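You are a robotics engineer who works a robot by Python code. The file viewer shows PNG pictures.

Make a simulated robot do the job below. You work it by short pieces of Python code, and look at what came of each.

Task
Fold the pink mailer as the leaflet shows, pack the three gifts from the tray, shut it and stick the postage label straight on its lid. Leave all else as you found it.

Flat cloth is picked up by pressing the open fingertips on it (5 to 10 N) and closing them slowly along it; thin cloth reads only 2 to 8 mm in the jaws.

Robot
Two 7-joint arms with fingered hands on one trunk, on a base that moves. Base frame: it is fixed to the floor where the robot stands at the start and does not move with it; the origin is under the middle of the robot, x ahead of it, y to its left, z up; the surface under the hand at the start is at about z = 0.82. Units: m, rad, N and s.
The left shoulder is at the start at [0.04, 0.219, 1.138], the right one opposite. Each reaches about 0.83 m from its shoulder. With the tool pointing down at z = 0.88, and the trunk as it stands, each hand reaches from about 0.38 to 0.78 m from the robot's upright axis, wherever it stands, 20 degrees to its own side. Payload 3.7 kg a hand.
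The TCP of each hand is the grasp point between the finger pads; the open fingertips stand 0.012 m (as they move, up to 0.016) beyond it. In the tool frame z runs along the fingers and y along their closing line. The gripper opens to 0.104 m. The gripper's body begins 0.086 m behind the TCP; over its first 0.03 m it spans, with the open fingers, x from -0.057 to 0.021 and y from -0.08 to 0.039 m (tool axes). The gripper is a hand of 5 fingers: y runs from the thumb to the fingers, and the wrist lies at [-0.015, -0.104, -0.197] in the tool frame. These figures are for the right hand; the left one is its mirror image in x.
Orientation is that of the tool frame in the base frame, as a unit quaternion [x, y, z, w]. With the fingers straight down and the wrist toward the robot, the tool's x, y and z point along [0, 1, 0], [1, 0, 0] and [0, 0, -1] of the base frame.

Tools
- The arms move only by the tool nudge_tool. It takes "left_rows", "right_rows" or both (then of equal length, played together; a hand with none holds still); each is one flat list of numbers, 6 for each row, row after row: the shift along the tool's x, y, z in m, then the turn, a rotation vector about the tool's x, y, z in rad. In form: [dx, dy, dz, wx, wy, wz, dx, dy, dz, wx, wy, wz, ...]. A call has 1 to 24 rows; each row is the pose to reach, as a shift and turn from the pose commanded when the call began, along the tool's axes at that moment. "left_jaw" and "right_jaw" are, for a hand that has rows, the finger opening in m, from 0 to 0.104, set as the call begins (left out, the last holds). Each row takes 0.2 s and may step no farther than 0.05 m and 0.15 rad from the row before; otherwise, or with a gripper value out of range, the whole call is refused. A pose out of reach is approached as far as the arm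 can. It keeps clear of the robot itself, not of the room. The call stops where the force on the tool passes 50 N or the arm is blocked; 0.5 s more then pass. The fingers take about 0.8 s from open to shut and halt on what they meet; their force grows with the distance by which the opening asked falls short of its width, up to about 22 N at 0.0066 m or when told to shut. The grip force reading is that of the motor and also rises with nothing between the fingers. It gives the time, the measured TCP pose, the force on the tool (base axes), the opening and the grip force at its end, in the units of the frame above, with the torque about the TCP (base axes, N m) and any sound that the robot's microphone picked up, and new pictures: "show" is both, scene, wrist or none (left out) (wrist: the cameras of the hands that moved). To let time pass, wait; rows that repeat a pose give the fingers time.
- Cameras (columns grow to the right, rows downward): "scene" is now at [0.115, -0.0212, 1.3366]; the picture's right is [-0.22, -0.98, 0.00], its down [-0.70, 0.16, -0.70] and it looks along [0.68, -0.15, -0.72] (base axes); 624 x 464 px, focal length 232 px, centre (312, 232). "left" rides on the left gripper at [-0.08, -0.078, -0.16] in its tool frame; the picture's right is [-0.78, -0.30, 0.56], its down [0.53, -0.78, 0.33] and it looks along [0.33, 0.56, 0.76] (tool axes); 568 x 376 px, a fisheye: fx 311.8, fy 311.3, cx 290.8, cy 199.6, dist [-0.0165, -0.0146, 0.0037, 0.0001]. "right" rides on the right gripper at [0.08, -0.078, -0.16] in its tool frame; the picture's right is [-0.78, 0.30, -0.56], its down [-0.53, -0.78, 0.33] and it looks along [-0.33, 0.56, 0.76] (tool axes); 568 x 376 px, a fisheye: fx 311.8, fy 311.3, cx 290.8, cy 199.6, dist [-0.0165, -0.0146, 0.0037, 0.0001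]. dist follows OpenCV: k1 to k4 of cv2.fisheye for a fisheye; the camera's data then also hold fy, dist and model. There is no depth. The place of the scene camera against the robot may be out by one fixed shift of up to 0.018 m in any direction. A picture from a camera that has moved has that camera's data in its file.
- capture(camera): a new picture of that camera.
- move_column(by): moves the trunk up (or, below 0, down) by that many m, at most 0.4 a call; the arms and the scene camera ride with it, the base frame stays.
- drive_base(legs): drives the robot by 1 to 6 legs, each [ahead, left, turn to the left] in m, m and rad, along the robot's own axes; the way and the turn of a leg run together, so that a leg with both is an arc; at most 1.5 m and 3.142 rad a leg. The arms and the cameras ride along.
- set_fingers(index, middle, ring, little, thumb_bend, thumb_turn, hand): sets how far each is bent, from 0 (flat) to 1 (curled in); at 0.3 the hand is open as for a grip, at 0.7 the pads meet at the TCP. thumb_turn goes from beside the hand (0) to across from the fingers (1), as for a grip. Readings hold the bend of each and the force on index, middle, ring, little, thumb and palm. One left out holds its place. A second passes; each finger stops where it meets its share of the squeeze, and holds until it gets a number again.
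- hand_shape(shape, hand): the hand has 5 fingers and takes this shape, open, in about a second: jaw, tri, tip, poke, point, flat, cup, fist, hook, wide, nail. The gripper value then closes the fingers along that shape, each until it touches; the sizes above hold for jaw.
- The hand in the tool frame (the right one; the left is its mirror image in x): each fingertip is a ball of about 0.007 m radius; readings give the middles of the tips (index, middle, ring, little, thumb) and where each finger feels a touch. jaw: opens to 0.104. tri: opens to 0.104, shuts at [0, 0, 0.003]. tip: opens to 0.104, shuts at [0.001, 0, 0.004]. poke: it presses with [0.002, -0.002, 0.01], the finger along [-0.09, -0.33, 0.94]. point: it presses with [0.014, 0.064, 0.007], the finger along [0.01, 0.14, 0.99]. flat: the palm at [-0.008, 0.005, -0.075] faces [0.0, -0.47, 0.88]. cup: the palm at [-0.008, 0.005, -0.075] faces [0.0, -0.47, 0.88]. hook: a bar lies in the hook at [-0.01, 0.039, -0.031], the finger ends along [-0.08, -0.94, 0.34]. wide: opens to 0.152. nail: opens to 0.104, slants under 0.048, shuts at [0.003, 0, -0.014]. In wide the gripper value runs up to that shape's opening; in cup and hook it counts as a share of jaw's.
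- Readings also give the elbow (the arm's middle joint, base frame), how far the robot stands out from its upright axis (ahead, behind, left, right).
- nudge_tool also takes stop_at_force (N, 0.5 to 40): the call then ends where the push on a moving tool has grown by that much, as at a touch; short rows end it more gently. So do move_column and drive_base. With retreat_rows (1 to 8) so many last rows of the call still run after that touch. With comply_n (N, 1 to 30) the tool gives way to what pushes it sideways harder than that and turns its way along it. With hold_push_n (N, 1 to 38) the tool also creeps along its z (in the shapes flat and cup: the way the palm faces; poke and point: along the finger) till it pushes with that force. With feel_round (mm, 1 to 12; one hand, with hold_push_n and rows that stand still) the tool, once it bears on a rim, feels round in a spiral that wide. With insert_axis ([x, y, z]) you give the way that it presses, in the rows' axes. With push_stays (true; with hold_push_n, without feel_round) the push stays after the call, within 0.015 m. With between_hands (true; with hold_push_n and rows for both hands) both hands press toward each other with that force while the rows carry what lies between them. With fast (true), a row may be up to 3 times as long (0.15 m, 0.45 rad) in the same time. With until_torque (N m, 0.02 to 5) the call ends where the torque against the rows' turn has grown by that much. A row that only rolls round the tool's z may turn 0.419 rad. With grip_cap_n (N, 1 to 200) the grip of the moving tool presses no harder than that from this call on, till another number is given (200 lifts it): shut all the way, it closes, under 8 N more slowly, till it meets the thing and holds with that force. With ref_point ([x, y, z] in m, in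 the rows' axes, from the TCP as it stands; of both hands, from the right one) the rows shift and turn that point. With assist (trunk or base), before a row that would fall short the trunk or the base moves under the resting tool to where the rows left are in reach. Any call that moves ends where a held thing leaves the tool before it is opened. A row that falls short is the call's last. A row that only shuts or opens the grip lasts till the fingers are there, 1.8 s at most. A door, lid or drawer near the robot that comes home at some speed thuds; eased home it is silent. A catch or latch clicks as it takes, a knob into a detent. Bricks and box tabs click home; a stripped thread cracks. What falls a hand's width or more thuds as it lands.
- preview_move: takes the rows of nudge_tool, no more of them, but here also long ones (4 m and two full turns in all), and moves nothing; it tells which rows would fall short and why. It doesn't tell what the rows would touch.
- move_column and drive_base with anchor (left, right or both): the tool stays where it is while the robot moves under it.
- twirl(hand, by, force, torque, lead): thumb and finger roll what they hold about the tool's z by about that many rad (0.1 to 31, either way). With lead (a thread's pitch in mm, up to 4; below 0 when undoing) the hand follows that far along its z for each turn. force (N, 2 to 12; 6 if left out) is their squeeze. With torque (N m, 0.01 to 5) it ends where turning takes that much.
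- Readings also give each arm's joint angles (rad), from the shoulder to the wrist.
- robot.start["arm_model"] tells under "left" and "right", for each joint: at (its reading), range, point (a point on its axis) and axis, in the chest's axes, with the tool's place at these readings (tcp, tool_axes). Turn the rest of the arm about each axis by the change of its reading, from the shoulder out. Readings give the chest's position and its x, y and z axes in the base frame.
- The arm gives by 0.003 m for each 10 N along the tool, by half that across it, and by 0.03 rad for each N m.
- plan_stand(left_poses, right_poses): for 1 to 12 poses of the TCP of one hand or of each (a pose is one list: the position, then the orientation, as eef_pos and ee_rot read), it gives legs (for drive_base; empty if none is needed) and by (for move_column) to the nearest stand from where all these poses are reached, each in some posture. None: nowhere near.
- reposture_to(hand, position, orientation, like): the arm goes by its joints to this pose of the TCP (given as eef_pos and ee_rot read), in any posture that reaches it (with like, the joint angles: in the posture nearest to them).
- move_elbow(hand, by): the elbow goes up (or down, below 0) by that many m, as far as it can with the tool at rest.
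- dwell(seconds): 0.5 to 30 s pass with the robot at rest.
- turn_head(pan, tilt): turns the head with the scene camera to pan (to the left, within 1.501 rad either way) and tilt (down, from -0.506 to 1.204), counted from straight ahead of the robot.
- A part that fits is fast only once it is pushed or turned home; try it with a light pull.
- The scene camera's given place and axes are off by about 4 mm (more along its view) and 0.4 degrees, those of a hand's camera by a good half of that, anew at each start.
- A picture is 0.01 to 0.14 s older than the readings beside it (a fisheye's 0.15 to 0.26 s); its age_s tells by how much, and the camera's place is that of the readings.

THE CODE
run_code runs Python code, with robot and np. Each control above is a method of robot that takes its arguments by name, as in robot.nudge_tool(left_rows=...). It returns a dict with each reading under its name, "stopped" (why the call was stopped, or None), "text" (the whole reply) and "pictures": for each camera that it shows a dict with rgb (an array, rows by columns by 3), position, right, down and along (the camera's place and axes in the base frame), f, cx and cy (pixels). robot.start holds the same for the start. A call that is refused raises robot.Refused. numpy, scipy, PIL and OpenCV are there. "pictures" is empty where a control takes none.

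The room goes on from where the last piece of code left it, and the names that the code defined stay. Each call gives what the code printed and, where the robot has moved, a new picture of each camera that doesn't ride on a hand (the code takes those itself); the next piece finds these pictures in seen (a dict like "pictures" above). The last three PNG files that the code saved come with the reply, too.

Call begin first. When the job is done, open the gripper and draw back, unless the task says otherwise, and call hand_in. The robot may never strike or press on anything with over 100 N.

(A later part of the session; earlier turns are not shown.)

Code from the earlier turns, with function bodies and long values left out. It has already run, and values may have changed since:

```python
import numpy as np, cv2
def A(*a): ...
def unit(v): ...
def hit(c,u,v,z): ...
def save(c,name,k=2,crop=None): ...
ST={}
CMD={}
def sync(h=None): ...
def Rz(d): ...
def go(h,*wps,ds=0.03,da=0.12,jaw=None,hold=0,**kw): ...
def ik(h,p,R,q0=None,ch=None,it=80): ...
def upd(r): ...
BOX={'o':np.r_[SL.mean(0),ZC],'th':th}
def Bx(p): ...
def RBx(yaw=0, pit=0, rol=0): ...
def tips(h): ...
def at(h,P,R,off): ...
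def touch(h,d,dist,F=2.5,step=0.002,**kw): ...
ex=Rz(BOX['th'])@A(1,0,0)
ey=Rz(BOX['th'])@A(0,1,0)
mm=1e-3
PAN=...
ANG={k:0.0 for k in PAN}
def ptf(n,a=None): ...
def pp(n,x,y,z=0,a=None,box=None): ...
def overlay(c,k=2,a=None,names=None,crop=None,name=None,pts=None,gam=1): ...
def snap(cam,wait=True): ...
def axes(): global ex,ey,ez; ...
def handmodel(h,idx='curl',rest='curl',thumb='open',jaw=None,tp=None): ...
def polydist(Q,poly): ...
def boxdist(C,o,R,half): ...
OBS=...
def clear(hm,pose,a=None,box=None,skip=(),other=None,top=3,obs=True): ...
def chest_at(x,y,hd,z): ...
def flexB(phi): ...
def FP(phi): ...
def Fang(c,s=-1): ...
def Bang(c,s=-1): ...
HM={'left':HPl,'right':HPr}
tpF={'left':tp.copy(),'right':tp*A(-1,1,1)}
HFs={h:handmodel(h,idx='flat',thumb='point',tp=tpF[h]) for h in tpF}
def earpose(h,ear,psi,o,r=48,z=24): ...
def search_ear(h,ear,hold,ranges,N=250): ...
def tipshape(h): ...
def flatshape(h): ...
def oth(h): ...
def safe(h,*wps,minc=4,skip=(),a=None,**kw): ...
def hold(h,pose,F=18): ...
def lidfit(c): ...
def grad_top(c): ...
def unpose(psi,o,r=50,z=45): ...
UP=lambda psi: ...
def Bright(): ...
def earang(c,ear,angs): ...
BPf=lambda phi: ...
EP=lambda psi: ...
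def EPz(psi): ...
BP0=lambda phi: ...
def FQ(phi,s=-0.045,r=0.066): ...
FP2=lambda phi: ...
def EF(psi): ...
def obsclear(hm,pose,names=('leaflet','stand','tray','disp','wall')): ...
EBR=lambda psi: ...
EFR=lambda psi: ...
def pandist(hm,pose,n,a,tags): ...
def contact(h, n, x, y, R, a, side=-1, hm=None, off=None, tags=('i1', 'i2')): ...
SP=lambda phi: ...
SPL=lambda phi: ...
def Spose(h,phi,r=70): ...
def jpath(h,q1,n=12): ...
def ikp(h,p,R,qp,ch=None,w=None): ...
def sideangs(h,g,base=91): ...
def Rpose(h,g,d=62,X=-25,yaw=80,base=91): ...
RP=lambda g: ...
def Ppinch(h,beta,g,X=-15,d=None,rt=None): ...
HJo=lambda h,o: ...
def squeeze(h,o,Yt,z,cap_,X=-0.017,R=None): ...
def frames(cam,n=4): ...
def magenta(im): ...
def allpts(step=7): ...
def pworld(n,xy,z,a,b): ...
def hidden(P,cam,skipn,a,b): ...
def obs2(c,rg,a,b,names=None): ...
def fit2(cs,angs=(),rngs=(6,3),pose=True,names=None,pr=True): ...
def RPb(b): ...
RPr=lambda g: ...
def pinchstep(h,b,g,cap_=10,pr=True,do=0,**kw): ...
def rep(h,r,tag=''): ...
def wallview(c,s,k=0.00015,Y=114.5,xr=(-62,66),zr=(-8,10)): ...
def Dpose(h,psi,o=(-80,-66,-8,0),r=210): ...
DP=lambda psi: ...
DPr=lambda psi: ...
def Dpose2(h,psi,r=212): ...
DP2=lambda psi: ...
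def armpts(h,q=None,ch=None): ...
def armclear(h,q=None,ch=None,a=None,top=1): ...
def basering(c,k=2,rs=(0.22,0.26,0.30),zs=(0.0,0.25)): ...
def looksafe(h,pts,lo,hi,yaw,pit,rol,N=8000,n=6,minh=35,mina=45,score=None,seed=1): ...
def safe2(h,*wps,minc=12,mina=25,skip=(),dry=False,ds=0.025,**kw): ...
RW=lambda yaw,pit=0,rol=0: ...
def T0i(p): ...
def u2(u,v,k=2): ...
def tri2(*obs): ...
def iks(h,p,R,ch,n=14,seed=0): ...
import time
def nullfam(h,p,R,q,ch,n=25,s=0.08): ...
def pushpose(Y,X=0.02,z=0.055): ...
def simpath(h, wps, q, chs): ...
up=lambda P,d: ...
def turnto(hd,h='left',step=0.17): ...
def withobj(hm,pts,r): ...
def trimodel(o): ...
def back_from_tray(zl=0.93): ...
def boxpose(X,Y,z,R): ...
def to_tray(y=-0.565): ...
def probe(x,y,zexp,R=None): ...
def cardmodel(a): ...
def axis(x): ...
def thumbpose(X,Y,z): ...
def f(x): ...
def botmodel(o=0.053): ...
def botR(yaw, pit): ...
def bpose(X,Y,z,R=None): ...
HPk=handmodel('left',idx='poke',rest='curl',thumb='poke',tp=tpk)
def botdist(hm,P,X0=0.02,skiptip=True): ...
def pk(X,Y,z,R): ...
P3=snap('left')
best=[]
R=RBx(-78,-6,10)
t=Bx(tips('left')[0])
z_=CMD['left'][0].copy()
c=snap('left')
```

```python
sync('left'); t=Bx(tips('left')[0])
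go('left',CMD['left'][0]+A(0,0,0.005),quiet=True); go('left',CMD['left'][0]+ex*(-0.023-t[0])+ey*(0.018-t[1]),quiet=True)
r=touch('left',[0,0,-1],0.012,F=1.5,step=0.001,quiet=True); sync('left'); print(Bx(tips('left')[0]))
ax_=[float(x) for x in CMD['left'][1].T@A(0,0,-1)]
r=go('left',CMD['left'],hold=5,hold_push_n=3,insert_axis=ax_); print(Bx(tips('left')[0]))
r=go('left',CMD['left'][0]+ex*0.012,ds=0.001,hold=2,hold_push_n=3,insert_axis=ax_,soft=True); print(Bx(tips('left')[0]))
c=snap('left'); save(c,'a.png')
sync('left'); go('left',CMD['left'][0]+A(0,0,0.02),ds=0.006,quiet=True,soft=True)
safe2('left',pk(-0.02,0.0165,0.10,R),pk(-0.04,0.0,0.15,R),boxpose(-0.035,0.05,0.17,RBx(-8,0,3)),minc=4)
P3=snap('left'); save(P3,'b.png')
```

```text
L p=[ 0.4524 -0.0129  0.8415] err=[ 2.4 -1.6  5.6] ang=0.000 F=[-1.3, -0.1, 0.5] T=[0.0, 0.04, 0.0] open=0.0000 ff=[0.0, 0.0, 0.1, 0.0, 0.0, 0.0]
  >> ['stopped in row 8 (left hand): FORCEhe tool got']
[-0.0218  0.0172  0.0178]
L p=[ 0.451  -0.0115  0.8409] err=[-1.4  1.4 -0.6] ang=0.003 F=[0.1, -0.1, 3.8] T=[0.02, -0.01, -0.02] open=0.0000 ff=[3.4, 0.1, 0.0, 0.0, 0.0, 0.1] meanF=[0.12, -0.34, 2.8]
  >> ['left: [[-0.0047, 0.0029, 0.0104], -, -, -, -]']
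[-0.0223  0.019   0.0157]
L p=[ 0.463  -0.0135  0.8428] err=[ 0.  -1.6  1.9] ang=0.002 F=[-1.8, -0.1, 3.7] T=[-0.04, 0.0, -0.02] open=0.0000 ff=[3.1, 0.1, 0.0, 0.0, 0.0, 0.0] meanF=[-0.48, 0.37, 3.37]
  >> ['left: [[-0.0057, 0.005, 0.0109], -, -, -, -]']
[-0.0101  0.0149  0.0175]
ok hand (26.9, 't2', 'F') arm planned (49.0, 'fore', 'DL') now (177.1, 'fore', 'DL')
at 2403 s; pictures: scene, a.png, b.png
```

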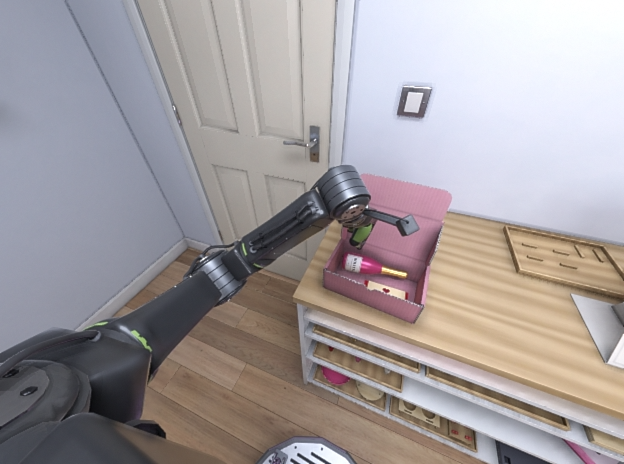

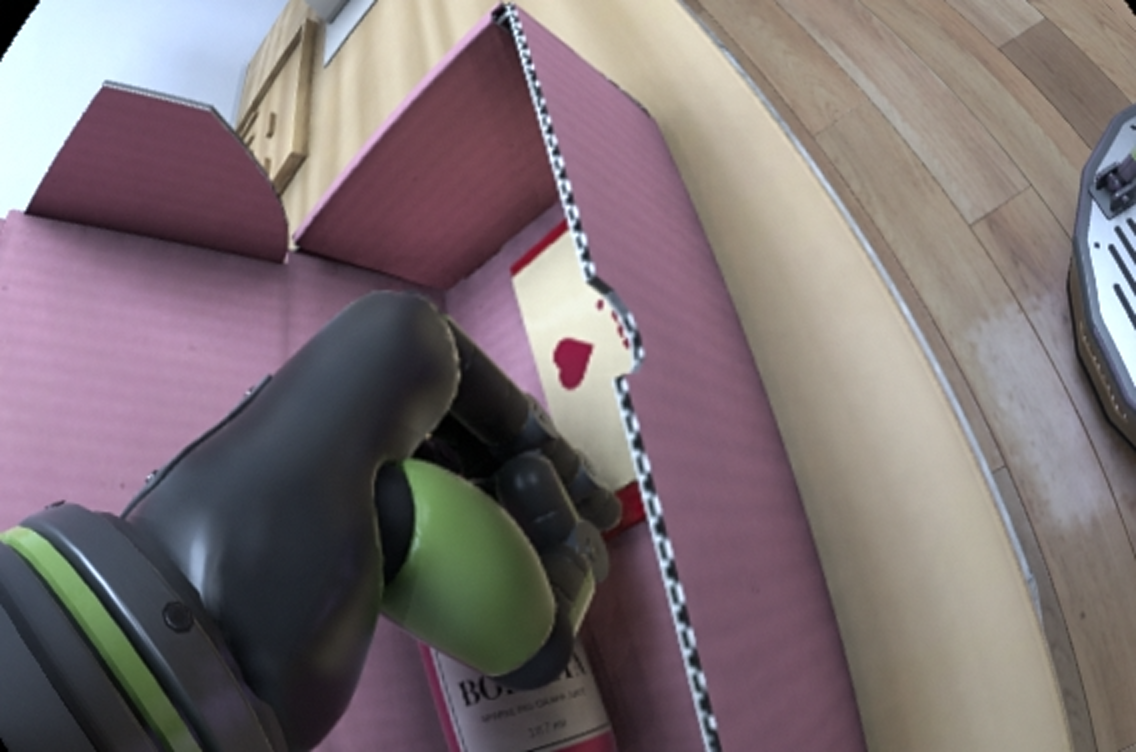

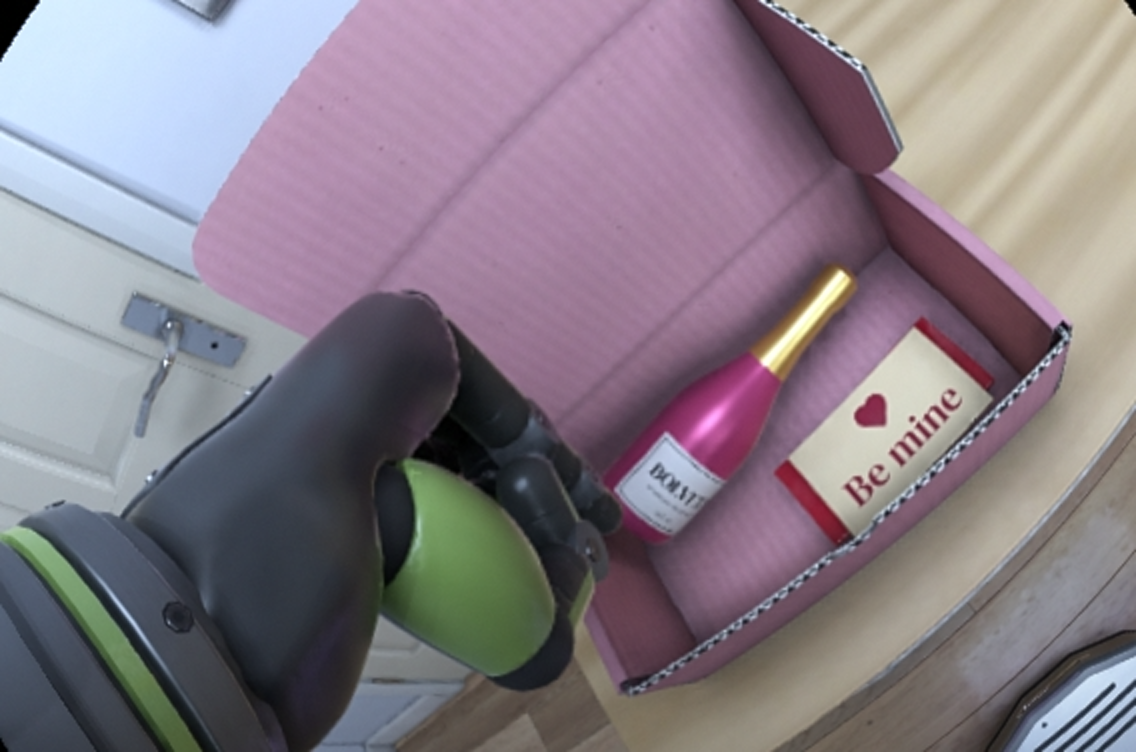

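```python
upd(robot.hand_shape(shape='point',hand='left')); upd(robot.dwell(seconds=0.5)); tpt=np.array(ST['left_fingertips']); print(tpt,ST.get('left_finger bends'))
HPt=handmodel('left',idx='point',rest='curl',thumb='point',tp=tpt); HM['left']=HPt
def pt(X,Y,z,R): return at(None,boxpose(X,Y,z,R)[0],R,tpt[0])
fdir=unit([-0.01,0.14,0.99]); best=[]
for Y in(-0.02,-0.04,-0.06):
 for yaw in range(-100,-39,10):
  for pit in(5,10,15,20):
    for rol in(-10,-5,0,5,10):
        R=RBx(yaw,pit,rol); w=99
        for X in(-0.022,-0.010):
            P=pt(X,Y,0.019,R); w=min(w,clear(HPt,P,top=1,skip=[('i2','base'),('i2','table'),('t3','base'),('t3','table')])[0][0],botdist(HPt,P,0.04))
        C,r,t=HPt; zz=((P[0]+C@P[1].T)[:,2]-r)[~np.char.startswith(t,'i')].min()-0.834
        best.append((round(min(w,zz*1000),1),Y,yaw,pit,rol))
best.sort(reverse=True); print(best[:10])
```

```text
[[-0.0139  0.0631  0.0002]
 [ 0.0094 -0.0067 -0.0574]
 [ 0.0249 -0.0097 -0.0623]
 [ 0.0369 -0.0109 -0.0668]
 [-0.0177  0.031  -0.0266]] None
[(5.6, -0.06, -80, 5, 10), (4.6, -0.06, -80, 10, 10), (4.1, -0.04, -80, 10, 10), (3.7, -0.04, -80, 5, 10), (3.7, -0.06, -80, 15, 10), (np.float64(3.3), -0.02, -80, 10, 10), (np.float64(1.8), -0.04, -80, 15, 10), (1.7, -0.04, -70, 5, 0), (1.7, -0.06, -70, 5, 0), (0.4, -0.02, -80, 15, 10)]
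at 2405 s; pictures: scene
```

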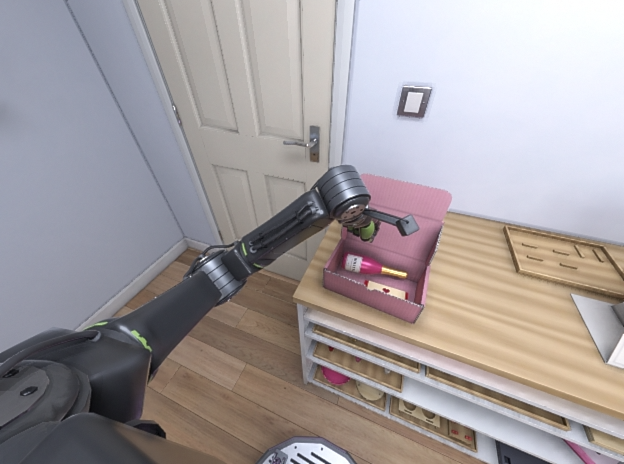

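```python
print(tpF['left'])
HF=HFs['left']; tf=tpF['left']
def ft(X,Y,z,R): return at(None,boxpose(X,Y,z,R)[0],R,tf[0])
best=[]
for X0 in(-0.022,-0.012):
 for Y in(-0.02,-0.04):
  for yaw in range(-90,-19,10):
   for pit in(-30,-22,-15):
    for rol in(-10,0,10):
        R=RBx(yaw,pit,rol); w=(99,)
        for X in(X0,X0+0.012):
            P=ft(X,Y,0.019,R); w=min(w,clear(HF,P,top=1,skip=[('i2','base'),('i2','table')])[0],(botdist(HF,P,0.04),'bot'))
        best.append((w,X0,Y,yaw,pit,rol))
best.sort(reverse=True); print(*best[:10],sep='\n')
```

```text
[[-0.0122  0.0955 -0.0248]
 [ 0.0103 -0.0069 -0.0581]
 [ 0.0243 -0.0167 -0.0556]
 [ 0.033  -0.0178 -0.0536]
 [-0.0109  0.036  -0.0343]]
((np.float64(16.0), 'bot'), -0.022, -0.04, -80, -30, 10)
((13.9, 't1', 'F'), -0.012, -0.04, -70, -30, 10)
((np.float64(13.5), 'bot'), -0.012, -0.02, -70, -30, 10)
((np.float64(13.0), 'bot'), -0.022, -0.02, -80, -30, 10)
((np.float64(12.5), 'bot'), -0.022, -0.04, -90, -30, 10)
((np.float64(11.2), 'bot'), -0.012, -0.04, -80, -30, 10)
((np.float64(10.7), 'bot'), -0.022, -0.04, -70, -30, -10)
((np.float64(9.8), 'bot'), -0.012, -0.04, -70, -30, 0)
((np.float64(9.7), 'bot'), -0.022, -0.04, -80, -30, 0)
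((np.float64(9.6), 'bot'), -0.012, -0.04, -90, -30, 10)
at 2405 s; pictures: none, as the robot has not moved
```

```python
safe2('left',boxpose(-0.10,0.06,0.17,RBx(-40,0,3)),minc=4)
flatshape('left'); HF=HFs['left']; tf=tpF['left']; sync('left')
R=RBx(-76,-29,9)
safe2('left',ft(-0.06,0.0,0.17,RBx(-60,-15,6)),ft(-0.02,-0.028,0.14,R),ft(-0.02,-0.028,0.032,R),minc=5)
r=touch('left',[0,0,-1],0.02,F=1.5,step=0.001,quiet=True); sync('left'); print(Bx(tips('left')[0]))
ax_=[float(x) for x in CMD['left'][1].T@A(0,0,-1)]
r=go('left',CMD['left'],hold=5,hold_push_n=3,insert_axis=ax_); print(Bx(tips('left')[0]))
c=snap('left'); save(c,'a.png')
r=go('left',CMD['left'][0]+ex*0.011,ds=0.001,hold=2,hold_push_n=3,insert_axis=ax_,soft=True); print(Bx(tips('left')[0]))
c=snap('left'); save(c,'b.png')
```

```text
ok hand (41.6, 'l0', 'DL') arm planned (181.5, 'fore', 'DL') now (214.1, 'fore', 'DL')
left [-0.0086  0.0708 -0.0027] [-0.0123  0.0358 -0.0335]
ok hand (19.7, 't2', 'F') arm planned (81.1, 'fore', 'DL') now (83.3, 'fore', 'DL')
L p=[0.4474 0.0046 0.8714] err=[ 1.  -0.7  4.8] ang=0.002 F=[-0.1, 0.4, 0.6] T=[-0.08, -0.02, -0.05] open=0.0334 ff=[0.9, 0.0, 0.1, 0.0, 0.1, 0.0]
  >> ['left: [[-0.0104, 0.0786, 0.0002], -, -, -, -]', 'stopped in row 17 (left hand): FORCEhe tool got']
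[-0.0189 -0.0348  0.0167]
L p=[0.4484 0.0047 0.8706] err=[ 1.   0.1 -0.8] ang=0.007 F=[-0.2, 1.0, 3.0] T=[-0.2, 0.0, 0.01] open=0.0339 ff=[3.2, 0.0, 0.0, 0.0, 0.0, 0.0] meanF=[0.04, 0.53, 2.25]
  >> ['left: [[-0.0124, 0.0812, -0.0026], -, -, -, -]']
[-0.0171 -0.0353  0.0166]
L p=[0.4578 0.0027 0.8701] err=[-1.6 -1.6 -0.5] ang=0.007 F=[-0.5, -0.3, 0.1] T=[-0.03, -0.02, 0.02] open=0.0398 ff=[0.4, 0.0, 0.0, 0.0, 0.0, 0.0] meanF=[0.16, 0.56, 1.26]
  >> ['left: [[-0.0144, 0.0905, -0.0099], -, -, -, -]']
[-0.0103 -0.0538  0.0172]
at 2428 s; pictures: scene, a.png, b.png
```

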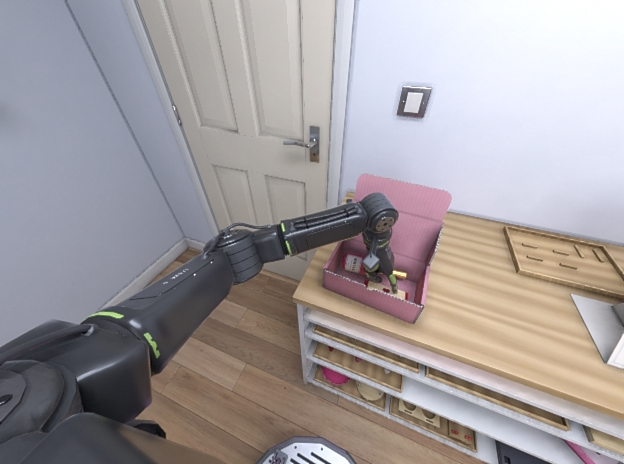

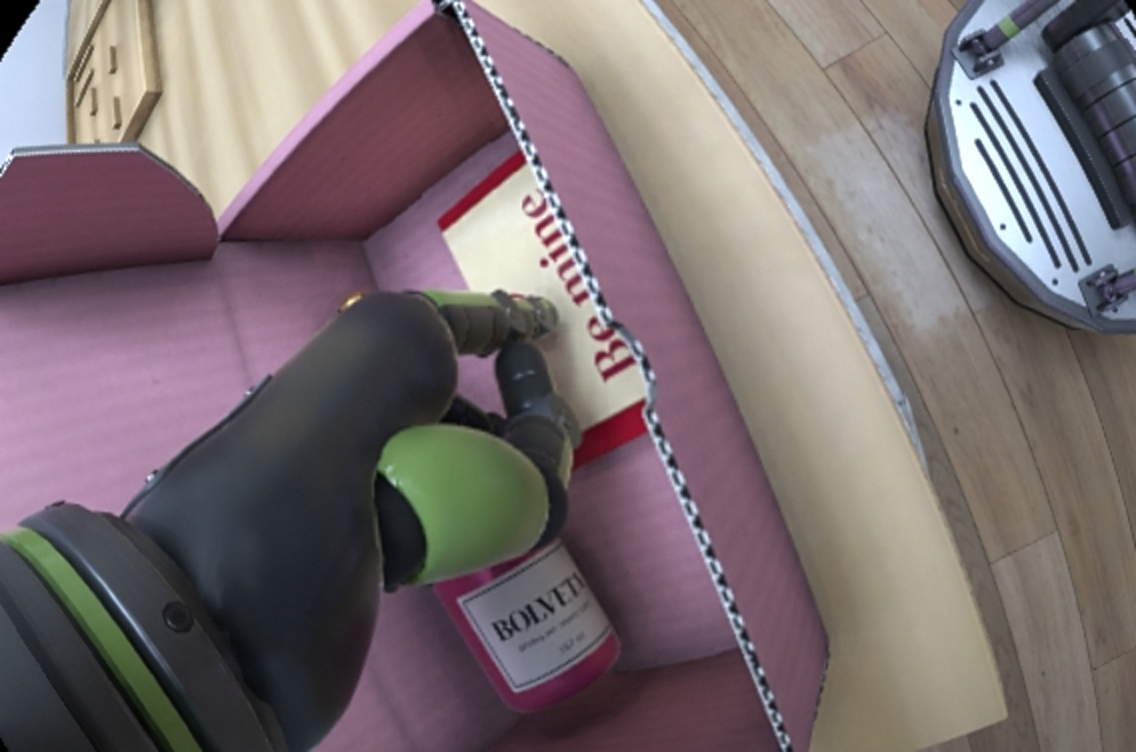

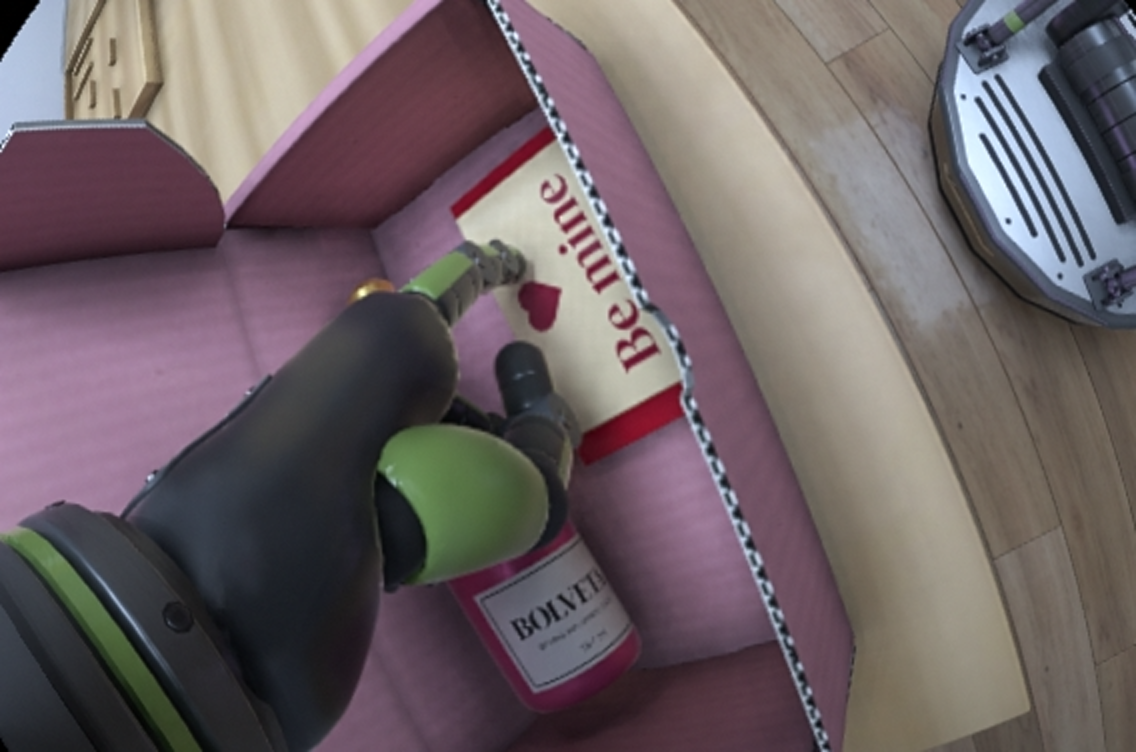

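```python
sync('left'); go('left',CMD['left'][0]+A(0,0,0.03),ds=0.008,quiet=True,soft=True)
go('left',CMD['left'][0]+A(0,0,0.07)-ex*0.005,ds=0.015,quiet=True,soft=True)
for i in range(2): upd(robot.set_fingers(index=0.0,hand='left')); upd(robot.dwell(seconds=0.7)); print(ST['left_fingertips'][0])
tf=tpF['left']=np.array(ST['left_fingertips']); HF=HFs['left']=HM['left']=handmodel('left',idx='flat',thumb='point',tp=tf); sync('left')
best=[]; q=np.array(ST['left_joint angles'])
for yaw in range(-130,-69,10):
   for pit in(-50,-40,-30,-20):
    for rol in(-20,-15,-10,-5,0,5):
        R=RBx(yaw,pit,rol); w=(99,)
        for X,z in((-0.057,0.0105),(-0.045,0.0105),(-0.055,0.06)):
            P=ft(X,0.022,z,R); w=min(w,clear(HF,P,top=1,skip=[('i2','base'),('i2','table'),('i','F')])[0],(botdist(HF,P,0.04),'bot'))
        P=ft(-0.057,0.022,0.0105,R); wi=pandist(HF,P,'F',ANG,('i',))*1000
        q1,e=ik('left',*P,q)
        if e<1e-3 and wi>1.5: best.append((w,round(wi,1),yaw,pit,rol,armclear('left',q1)[0],np.round(q1,1)))
best.sort(key=lambda b:-min(b[0][0],b[5][0]/2)); print(*best[:8],sep='\n')
```

```text
[-0.0121, 0.0969, -0.0249]
[-0.0121, 0.0969, -0.0249]
((16.6, 'i1', 'base'), 3.0, -130, -50, 0, (81.1, 'fore', 'T'), array([ 1.3,  0.2, -1.4,  1.3,  1. , -1.7, -1.3]))
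((16.6, 'i1', 'base'), 3.0, -130, -50, 5, (87.0, 'fore', 'DL'), array([ 1.3,  0.3, -1.4,  1.4,  1. , -1.6, -1.3]))
((16.6, 'i1', 'base'), 3.0, -120, -50, 0, (78.0, 'fore', 'T'), array([ 1.3,  0.3, -1.3,  1.3,  1. , -1.7, -1.1]))
((16.5, 'i1', 'base'), 3.0, -130, -50, -5, (68.1, 'fore', 'T'), array([ 1.3,  0.2, -1.4,  1.2,  1.1, -1.7, -1.3]))
((16.5, 'i1', 'base'), 3.0, -120, -50, -5, (63.9, 'fore', 'T'), array([ 1.3,  0.2, -1.3,  1.2,  1.1, -1.8, -1.1]))
((16.5, 'palm0', 'F'), 3.0, -120, -50, 5, (85.6, 'fore', 'DL'), array([ 1.3,  0.3, -1.3,  1.4,  1. , -1.7, -1.2]))
((16.3, 't3', 'F'), 3.0, -110, -50, -10, (45.7, 'fore', 'T'), array([ 1.3,  0.2, -1.3,  1.1,  1.1, -1.8, -1. ]))
((16.2, 'i1', 'base'), 3.0, -110, -40, 5, (58.8, 'fore', 'DL'), array([ 1.2,  0.4, -1.2,  1.3,  1.1, -1.6, -1.1]))
at 2434 s; pictures: scene
```

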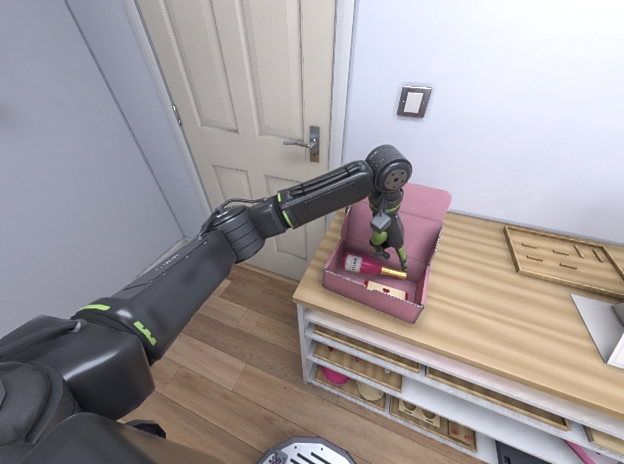

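```python
R=RBx(-118,-46,0)
safe2('left',ft(-0.03,0.02,0.15,RBx(-100,-38,4)),ft(-0.05,0.036,0.13,R),ft(-0.05,0.036,0.025,R),minc=4)
r=touch('left',[0,0,-1],0.02,F=1.2,step=0.001,quiet=True); sync('left'); print('floor',Bx(tips('left')[0]))
go('left',CMD['left'][0]+A(0,0,0.0018),quiet=True,soft=True)
r=touch('left',-ex,0.012,F=1.0,step=0.0007,quiet=True); sync('left'); t=Bx(tips('left')[0]); print('wall',t,r['stopped'])
r=go('left',CMD['left'][0]+ex*0.0005+ey*(0.016-t[1]),ds=0.0012,stop_at_force=2.5); print(Bx(tips('left')[0])); sync('left')
c=snap('left'); save(c,'a.png')
```

```text
ok hand (10.3, 'i2', 'F') arm planned (63.0, 'fore', 'T') now (66.9, 'fore', 'T')
L p=[0.475  0.0756 0.8805] err=[0.2 0.5 1.6] ang=0.009 F=[0.6, 0.4, 0.7] T=[-0.01, 0.05, -0.02] open=0.0452 ff=[0.7, 0.0, 0.1, 0.0, 0.1, 0.0]
  >> ['left: [[-0.0111, 0.1025, -0.0215], -, -, -, -]', 'stopped in row 21 (left hand): FORCEhe tool got']
floor [-0.0498  0.0362  0.0079]
L p=[0.4658 0.0759 0.8828] err=[ 2.8 -0.1  0.5] ang=0.008 F=[-0.1, -0.6, 0.0] T=[-0.01, -0.02, 0.03] open=0.0444 ff=[0.0, 0.0, 0.0, 0.1, 0.0, 0.0]
  >> ['stopped in row 17 (left hand): FORCEhe tool got']
wall [-0.0595  0.0384  0.0096] stopped in row 17 (left hand): the force on the tool changed by as much as was asked; the commanded pose now lies on the row's line, as far along as the tool got
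L p=[0.4648 0.0522 0.8832] err=[-0.7 -1.3  0.4] ang=0.005 F=[-0.1, -0.4, -0.2] T=[0.04, -0.02, 0.0] open=0.0453 ff=[0.1, 0.1, 0.0, 0.0, 0.0, 0.0]
[-0.0602  0.0126  0.0092]
at 2453 s; pictures: scene, a.png
```

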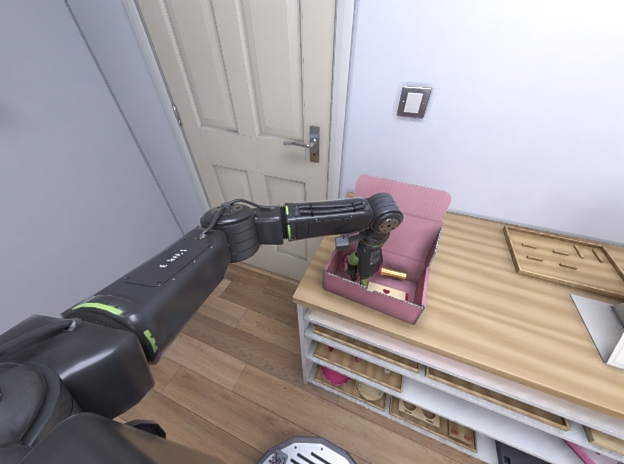

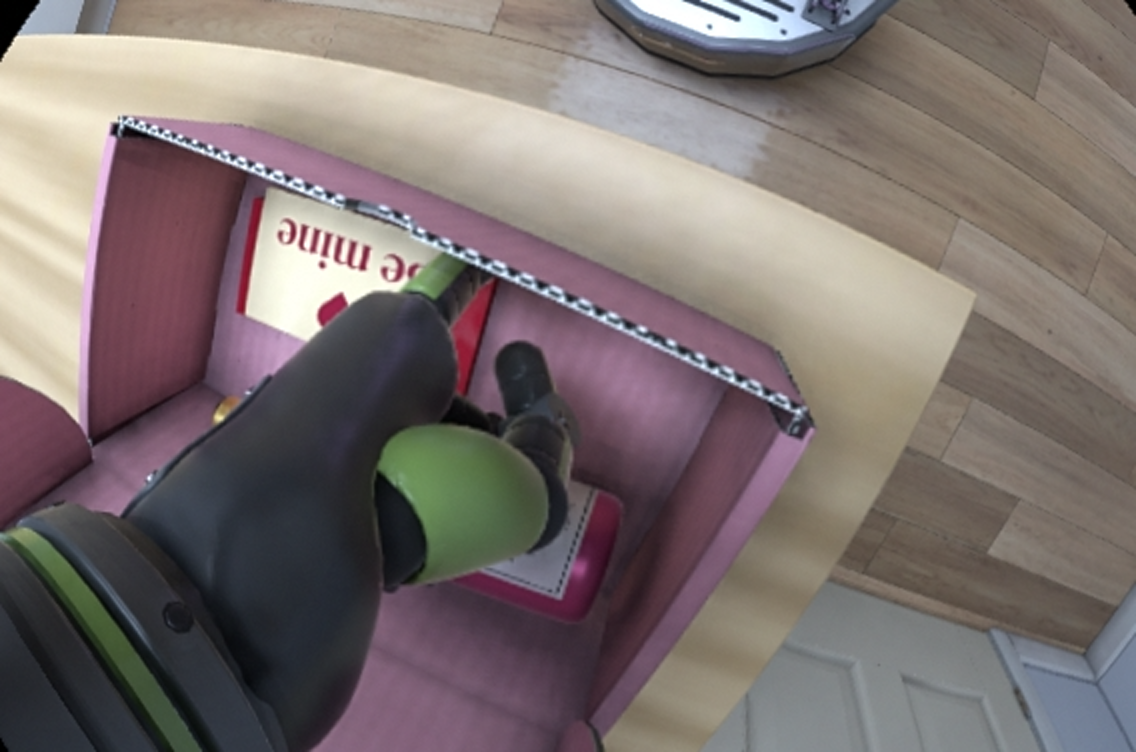

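```python
r=go('left',CMD['left'][0]+ex*0.012+ey*0.001,ds=0.001,stop_at_force=2.5); print(Bx(tips('left')[0])); sync('left')
go('left',CMD['left'][0]-ex*0.002+ey*0.002,quiet=True,soft=True)
go('left',CMD['left'][0]+A(0,0,0.025),ds=0.005,quiet=True,soft=True)
safe2('left',ft(-0.045,0.02,0.13,R),ft(-0.04,0.0,0.16,RBx(-90,-35,4)),minc=3)
safe2('left',boxpose(-0.09,0.06,0.18,RBx(-50,-8,3)),boxpose(-0.06,0.05,0.18,RBx(-30,-8,3)),minc=8)
P3=snap('left'); save(P3,'b.png')
```

```text
L p=[0.4773 0.0549 0.8833] err=[0.5 2.1 0.1] ang=0.005 F=[0.3, -0.4, 0.3] T=[-0.02, 0.01, 0.0] open=0.0455 ff=[0.1, 0.0, 0.0, 0.1, 0.1, 0.1]
[-0.0479  0.0155  0.0097]
ok hand (12.1, 'i2', 'F') arm planned (65.6, 'fore', 'T') now (131.5, 'fore', 'T')
ok hand (54.0, 'l0', 'DL') arm planned (134.0, 'fore', 'T') now (194.7, 'fore', 'T')
at 2467 s; pictures: scene, b.png
```

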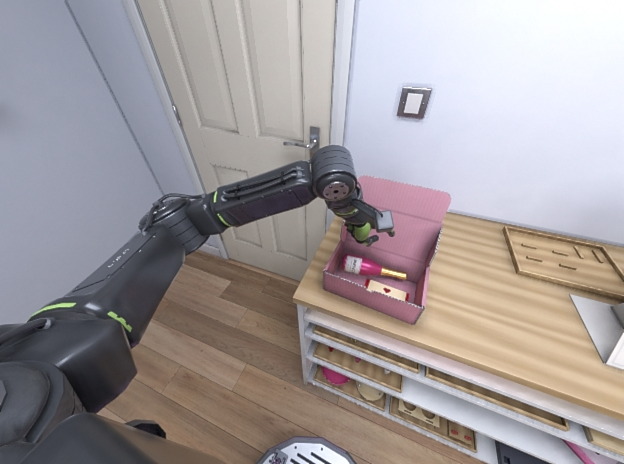

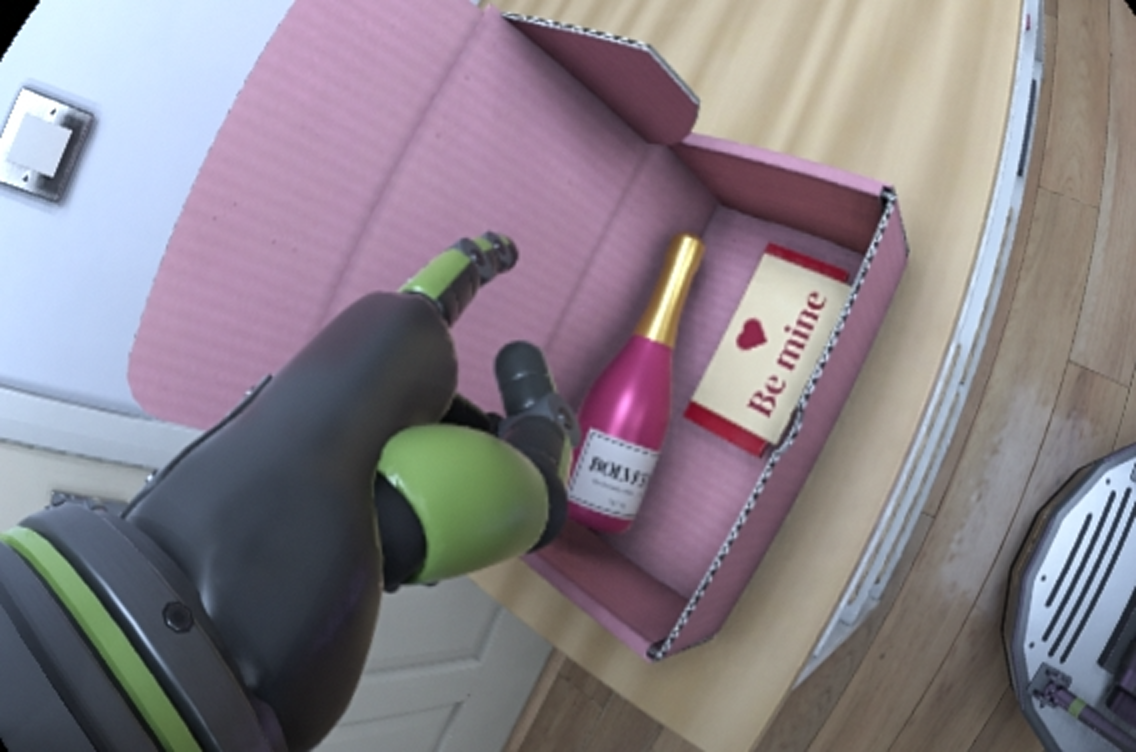

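```python
c=snap('scene'); ANG['T']=0.0; fit2([c,P3],angs=('B','lid','F'))
for n,u,v,z in(('card BR',764,252,0.833),('card BL',692,401,0.833),('card FL',776,445,0.833),('choc BR',769,243,0.830),('choc FR',850,271,0.830),('choc BL',685,413,0.830),('choc FL',761,455,0.830),('bottle cap',688,238,0.850),('bottle base',600,528,0.848),('gold',655,340,0.85)): print(n,Bx(hit(P3,*u2(u,v),z)))
overlay(P3,k=2,name='a.png',names=['base','F','B','lid','T','DR','Rs','Ls']); overlay(c,k=6,name='b.png',crop=(300,160,470,335),names=['base','F','B','lid','T','DR','DL','Rs','Ls']);
```

```text
box [ 0.4682 -0.0296  0.822 ] -1.41 {'B': 79.9, 'lid': 9.1, 'F': 86.8} n [282, 220] res 0.45 camshift [-0.8 -0.7 -3.5  0.8  0.7  1.9]
card BR [ 0.0118 -0.0908  0.011 ]
card BL [0.0109 0.0089 0.011 ]
card FL [-0.0475  0.0085  0.011 ]
choc BR [ 0.0128 -0.0982  0.008 ]
choc FR [-0.0417 -0.0993  0.008 ]
choc BL [0.0129 0.0172 0.008 ]
choc FL [-0.0415  0.0174  0.008 ]
bottle cap [ 0.0537 -0.0785  0.028 ]
bottle base [0.018  0.0998 0.026 ]
gold [ 0.0423 -0.0133  0.028 ]
at 2468 s; pictures: scene, a.png, b.png
```

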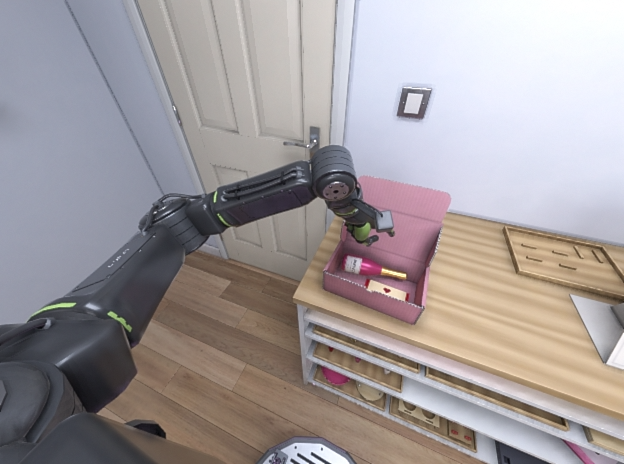

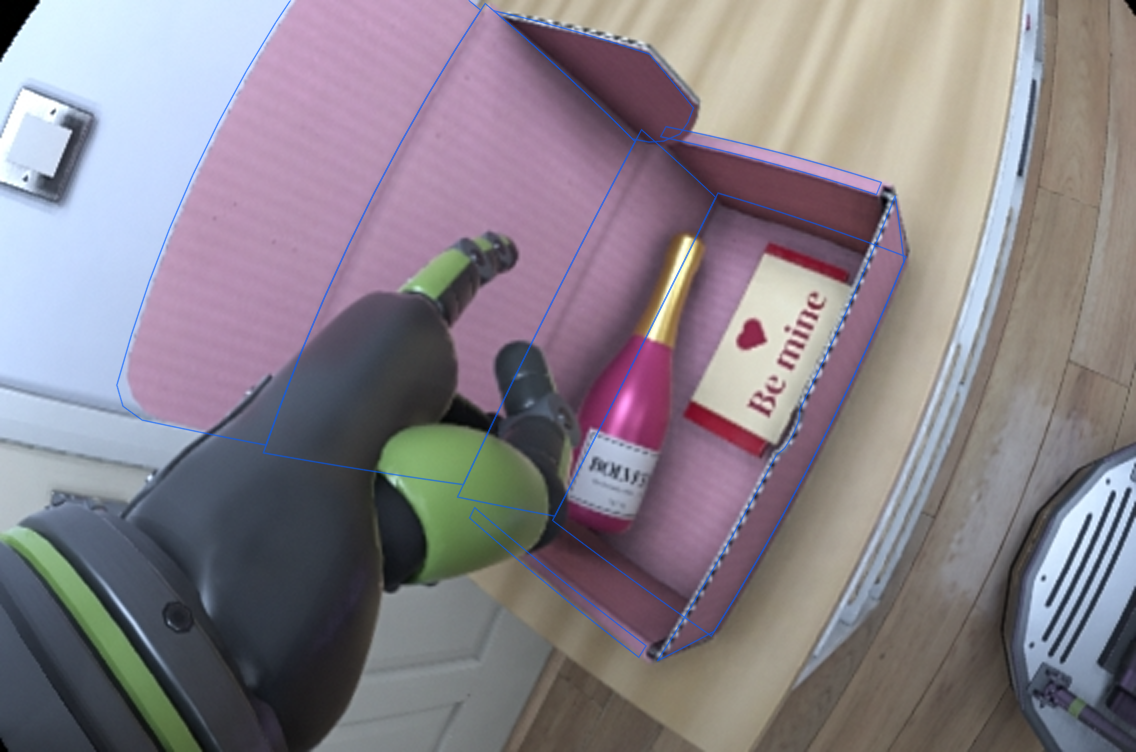

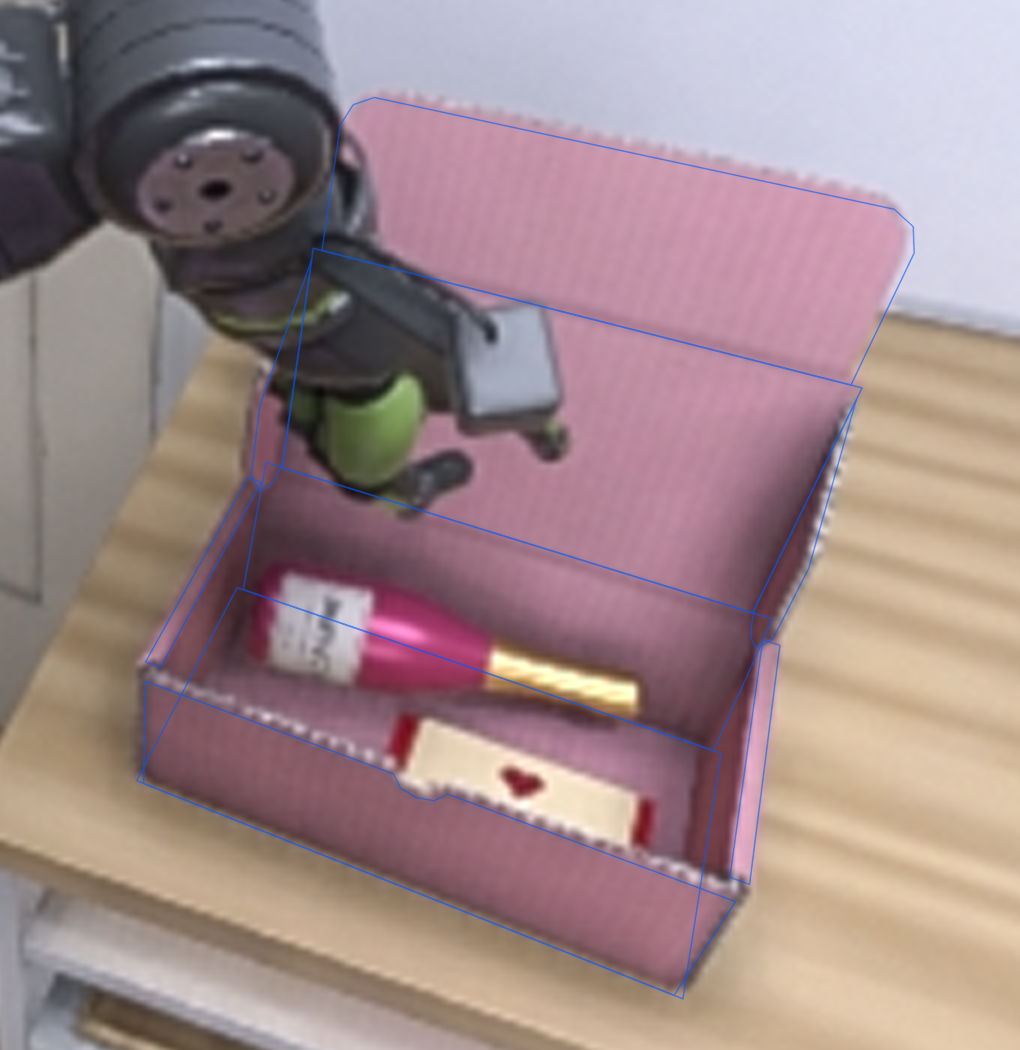

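```python
ANG.update(B=85,lid=3,T=0,F=87.5); BOX['o']=A(0.4688,-0.0298,0.822); BOX['th']=-1.4; axes()
def angs(B=None,lid=None,T=None):
    a=dict(ANG)
    for k,v in(('B',B),('lid',lid),('T',T)):
        if v is not None: a[k]=v
    return a
STG=[(85,3,0),(90,8,4),(92,24,7),(90,39,6),(86,46,12),(84,49,35),(84,49,55),(84,49,75),(84,49,95),(84,49,113)]
sT=58
def tuckpose(a,Y,R,s=None,gap=0.0,off=None):
    s=sT if s is None else s; P=pp('T',279+s,Y,-0.75,a); nr=unit(pp('T',279+s,Y,-10,a)-pp('T',279+s,Y,0,a))
    return at(None,P+nr*(0.0073+0.00075+gap),R,tf[0] if off is None else off)
C_,r_,t_=HF; tipm=np.linalg.norm(C_-tf[0],axis=1)<0.009; im_=np.char.startswith(t_,'i')
def fastclear(P,a,names=('T','lid','DL','F','L','Ls','B')):
    Cw=P[0]+C_@P[1].T; Cb=(Cw-BOX['o'])@Rz(BOX['th']); d=np.full(len(r_),9.)
    for n in names:
        R,t=ptf(n,a); d=np.minimum(d,polydist((Cb-t)@R+A(0,0,0.00075),np.array(PAN[n][1])*mm)-r_-0.00075)
    for n in('table','disp','wall'): d=np.minimum(d,boxdist(Cw,*OBS[n])-r_)
    return d[~im_].min()*1000,d[im_&~tipm].min()*1000
WR=A(0.015,-0.104,-0.197); AS=[angs(*s_) for s_ in STG]
def stagecost(i,x,sh):
    R=RBx(*x[:3]); P=tuckpose(AS[i],x[3],R); c1,c2=fastclear(P,AS[i]); dw=np.linalg.norm(P[0]+R@WR-sh)
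    wy=[0.2,0.2,0.2,0.1,0.1,0.2,0.5,1,1.5,1.5][i]
    return max(0,16-c1)**2*0.5+max(0,2.5-c2)**2*6+(max(0,dw-0.555)*1000)**2*0.05+(max(0,0.31-dw)*1000)**2*0.05+wy*((x[3]+20)/25)**2+max(0,x[3]-85)**2+(x[2]/25)**2,(round(c1,1),round(c2,1),round(dw,3))
def optpath(sh,X,it=2500,seed=0):
    rng=np.random.default_rng(seed); X=X.copy(); sc=[stagecost(i,X[i],sh)[0] for i in range(len(X))]
    sm=lambda X:(((np.diff(X,axis=0))/A(9,9,9,12))**2).sum()
    for k in range(it):
        i=rng.integers(len(X)); Y=X.copy(); Y[i]+=rng.normal(0,1,4)*A(4,4,4,6)*(1.3-k/it); c=stagecost(i,Y[i],sh)[0]
        if c+sm(Y)<sc[i]+sm(X): X=Y; sc[i]=c
    return X,sum(sc)+sm(X)
X0=np.array([np.interp(np.arange(10),[0,4,6,9],v) for v in([-108,-92,-80,-45],[12,8,8,20],[0,0,0,0],[75,72,68,20])]).T
t0=time.time(); RES={}
for bx,by in((0.02,-0.06),(0.0,-0.16)):
    sh=A(bx+0.04,by+0.219,1.2); X,cst=optpath(sh,X0); RES[bx,by]=X; print(bx,by,round(cst,1),time.time()-t0)
    for i in range(10): print(STG[i],X[i].round(),stagecost(i,X[i],sh)[1])
```

```text
0.02 -0.06 38.4 3.784639596939087
(85, 3, 0) [-100.    7.    8.   65.] (np.float64(16.5), np.float64(2.1), np.float64(0.556))
(90, 8, 4) [-98.   7.   5.  64.] (np.float64(15.8), np.float64(3.7), np.float64(0.515))
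(92, 24, 7) [-96.   4.   2.  67.] (np.float64(16.8), np.float64(5.5), np.float64(0.449))
(90, 39, 6) [-93.   3.  -0.  66.] (np.float64(16.1), np.float64(6.4), np.float64(0.413))
(86, 46, 12) [-87.  -4.   1.  64.] (np.float64(16.2), np.float64(7.2), np.float64(0.38))
(84, 49, 35) [-78.  -8.  -3.  56.] (np.float64(15.8), np.float64(8.7), np.float64(0.348))
(84, 49, 55) [-69. -13.  -5.  41.] (np.float64(21.4), np.float64(9.9), np.float64(0.324))
(84, 49, 75) [-61. -11.  -7.  29.] (np.float64(16.9), np.float64(9.5), np.float64(0.308))
(84, 49, 95) [-57. -13.  -6.  26.] (np.float64(18.2), np.float64(8.9), np.float64(0.308))
(84, 49, 113) [-54. -11.  -8.  25.] (np.float64(15.3), np.float64(7.1), np.float64(0.316))
0.0 -0.16 29.0 7.447163820266724
(85, 3, 0) [-114.  -22.   19.   35.] (np.float64(20.3), np.float64(1.5), np.float64(0.563))
(90, 8, 4) [-106.  -18.   13.   38.] (np.float64(18.9), np.float64(4.1), np.float64(0.527))
(92, 24, 7) [-98. -15.   8.  42.] (np.float64(18.3), np.float64(6.9), np.float64(0.461))
(90, 39, 6) [-95. -15.   6.  39.] (np.float64(19.4), np.float64(8.2), np.float64(0.424))
(86, 46, 12) [-86. -16.   6.  36.] (np.float64(15.9), np.float64(8.4), np.float64(0.394))
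(84, 49, 35) [-78. -15.   4.  28.] (np.float64(18.6), np.float64(9.9), np.float64(0.364))
(84, 49, 55) [-69. -14.   1.  16.] (np.float64(25.0), np.float64(10.3), np.float64(0.341))
(84, 49, 75) [-64. -10.   0.   4.] (np.float64(18.4), np.float64(9.8), np.float64(0.325))
(84, 49, 95) [-58.  -7.   1.  -0.] (np.float64(16.5), np.float64(9.1), np.float64(0.315))
(84, 49, 113) [-54.  -8.  -0.  -4.] (np.float64(15.6), np.float64(8.0), np.float64(0.32))
at 2468 s; pictures: none, as the robot has not moved
```

```python
XP=RES[0.0,-0.16]; ch=chest_at(0.0,-0.16,0,1.2)
q,e=ikp('left',*tuckpose(AS[0],XP[0,3],RBx(*XP[0,:3])),np.array([1.4,0.5,-1.2,1.0,1.1,-1.7,-1.0]),ch)
for i in range(10):
    q,e=ik('left',*tuckpose(AS[i],XP[i,3],RBx(*XP[i,:3])),q,ch); print(i,np.round(q,2),round(e,4),armclear('left',q,ch,a=AS[i])[0])
flatshape('right')
for i in range(2): upd(robot.set_fingers(index=0.0,hand='right')); upd(robot.dwell(seconds=0.6))
tr=tpF['right']=np.array(ST['right_fingertips']); HR=HFs['right']=HM['right']=handmodel('right',idx='flat',thumb='point',tp=tr); sync('right'); print(tr)
for yaw,pit,rol in((80,36,0),(80,38,-10),(70,36,0),(88,38,0)):
    R=RBx(yaw,pit,rol); P=at(None,boxpose(-0.043+0.03/np.tan(np.radians(yaw))*0.55,-0.09,0.09,R)[0],R,tr[0])
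    q,e=ikp('right',*P,np.array([0.5,0.8,-0.8,1.6,1.0,-1.0,-0.5]),ch); print(yaw,pit,rol,np.round(q,2),round(e,4),clear(HR,P,top=3,skip=[('i','*')]),pandist(HR,P,'Rs',ANG,('i',)),armclear('right',q,ch)[0],[round(pandist(HR,P,'DR',angs(84,l,0),('i',))*1000,1) for l in(44,47,50,53)])
```

```text
0 [ 1.53  0.49 -0.93  0.94  1.46 -1.79 -1.74] 0.0 (149.8, 'fore', 'T')
1 [ 1.44  0.63 -0.88  1.2   1.54 -1.85 -1.42] 0.0001 (148.3, 'fore', 'T')
2 [ 1.28  0.83 -0.8   1.57  1.65 -1.82 -1.08] 0.0 (159.5, 'fore', 'T')
3 [ 1.18  0.93 -0.78  1.74  1.68 -1.77 -0.95] 0.0 (167.5, 'fore', 'T')
4 [ 1.12  1.   -0.77  1.88  1.66 -1.7  -0.75] 0.0 (175.7, 'fore', 'T')
5 [ 1.03  1.08 -0.77  2.    1.64 -1.6  -0.58] 0.0 (183.6, 'fore', 'T')
6 [ 0.96  1.11 -0.78  2.09  1.59 -1.52 -0.36] 0.0 (185.5, 'fore', 'T')
7 [ 0.85  1.16 -0.78  2.16  1.53 -1.35 -0.27] 0.0 (171.7, 'fore', 'lid')
8 [ 0.75  1.19 -0.8   2.2   1.43 -1.21 -0.18] 0.0 (156.3, 'fore', 'lid')
9 [ 0.76  1.14 -0.82  2.17  1.36 -1.22 -0.09] 0.0 (142.1, 'fore', 'lid')
right [ 0.012   0.0964 -0.0226] [ 0.0108  0.0374 -0.0337]
[[ 0.0127  0.0967 -0.0255]
 [-0.0104 -0.0082 -0.0568]
 [-0.023  -0.009  -0.0627]
 [-0.0354 -0.0102 -0.0669]
 [ 0.0108  0.0374 -0.0337]]
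80 36 0 [ 0.27  0.45 -0.5   1.62  1.67 -0.97 -1.25] 0.0 [(9.6, 't3', 'R'), (13.5, 't3', 'FR'), (18.1, 't3', 'Ri')] -0.003479233863101815 (62.6, 'fore', 'table') [4.2, -0.0, -4.4, -7.4]
80 38 -10 [ 0.18  0.46 -0.48  1.71  1.62 -0.8  -1.34] 0.0 [(8.5, 't3', 'R'), (12.4, 't3', 'FR'), (17.0, 't3', 'Ri')] -0.00450592040597775 (57.2, 'fore', 'table') [5.9, 1.7, -2.8, -7.3]
70 36 0 [ 0.18  0.52 -0.56  1.78  1.55 -0.71 -1.08] 0.0 [(7.6, 't3', 'R'), (11.3, 't3', 'FR'), (16.1, 't3', 'Ri')] -0.0035701701141815645 (64.9, 'fore', 'table') [4.3, 0.0, -4.4, -7.9]
88 38 0 [ 0.35  0.37 -0.47  1.45  1.74 -1.16 -1.4 ] 0.0001 [(9.1, 't3', 'R'), (13.1, 't3', 'FR'), (17.6, 't3', 'Ri')] -0.004499708454212469 (53.8, 'fore', 'table') [4.4, 0.2, -4.2, -7.4]
at 2477 s; pictures: scene
```

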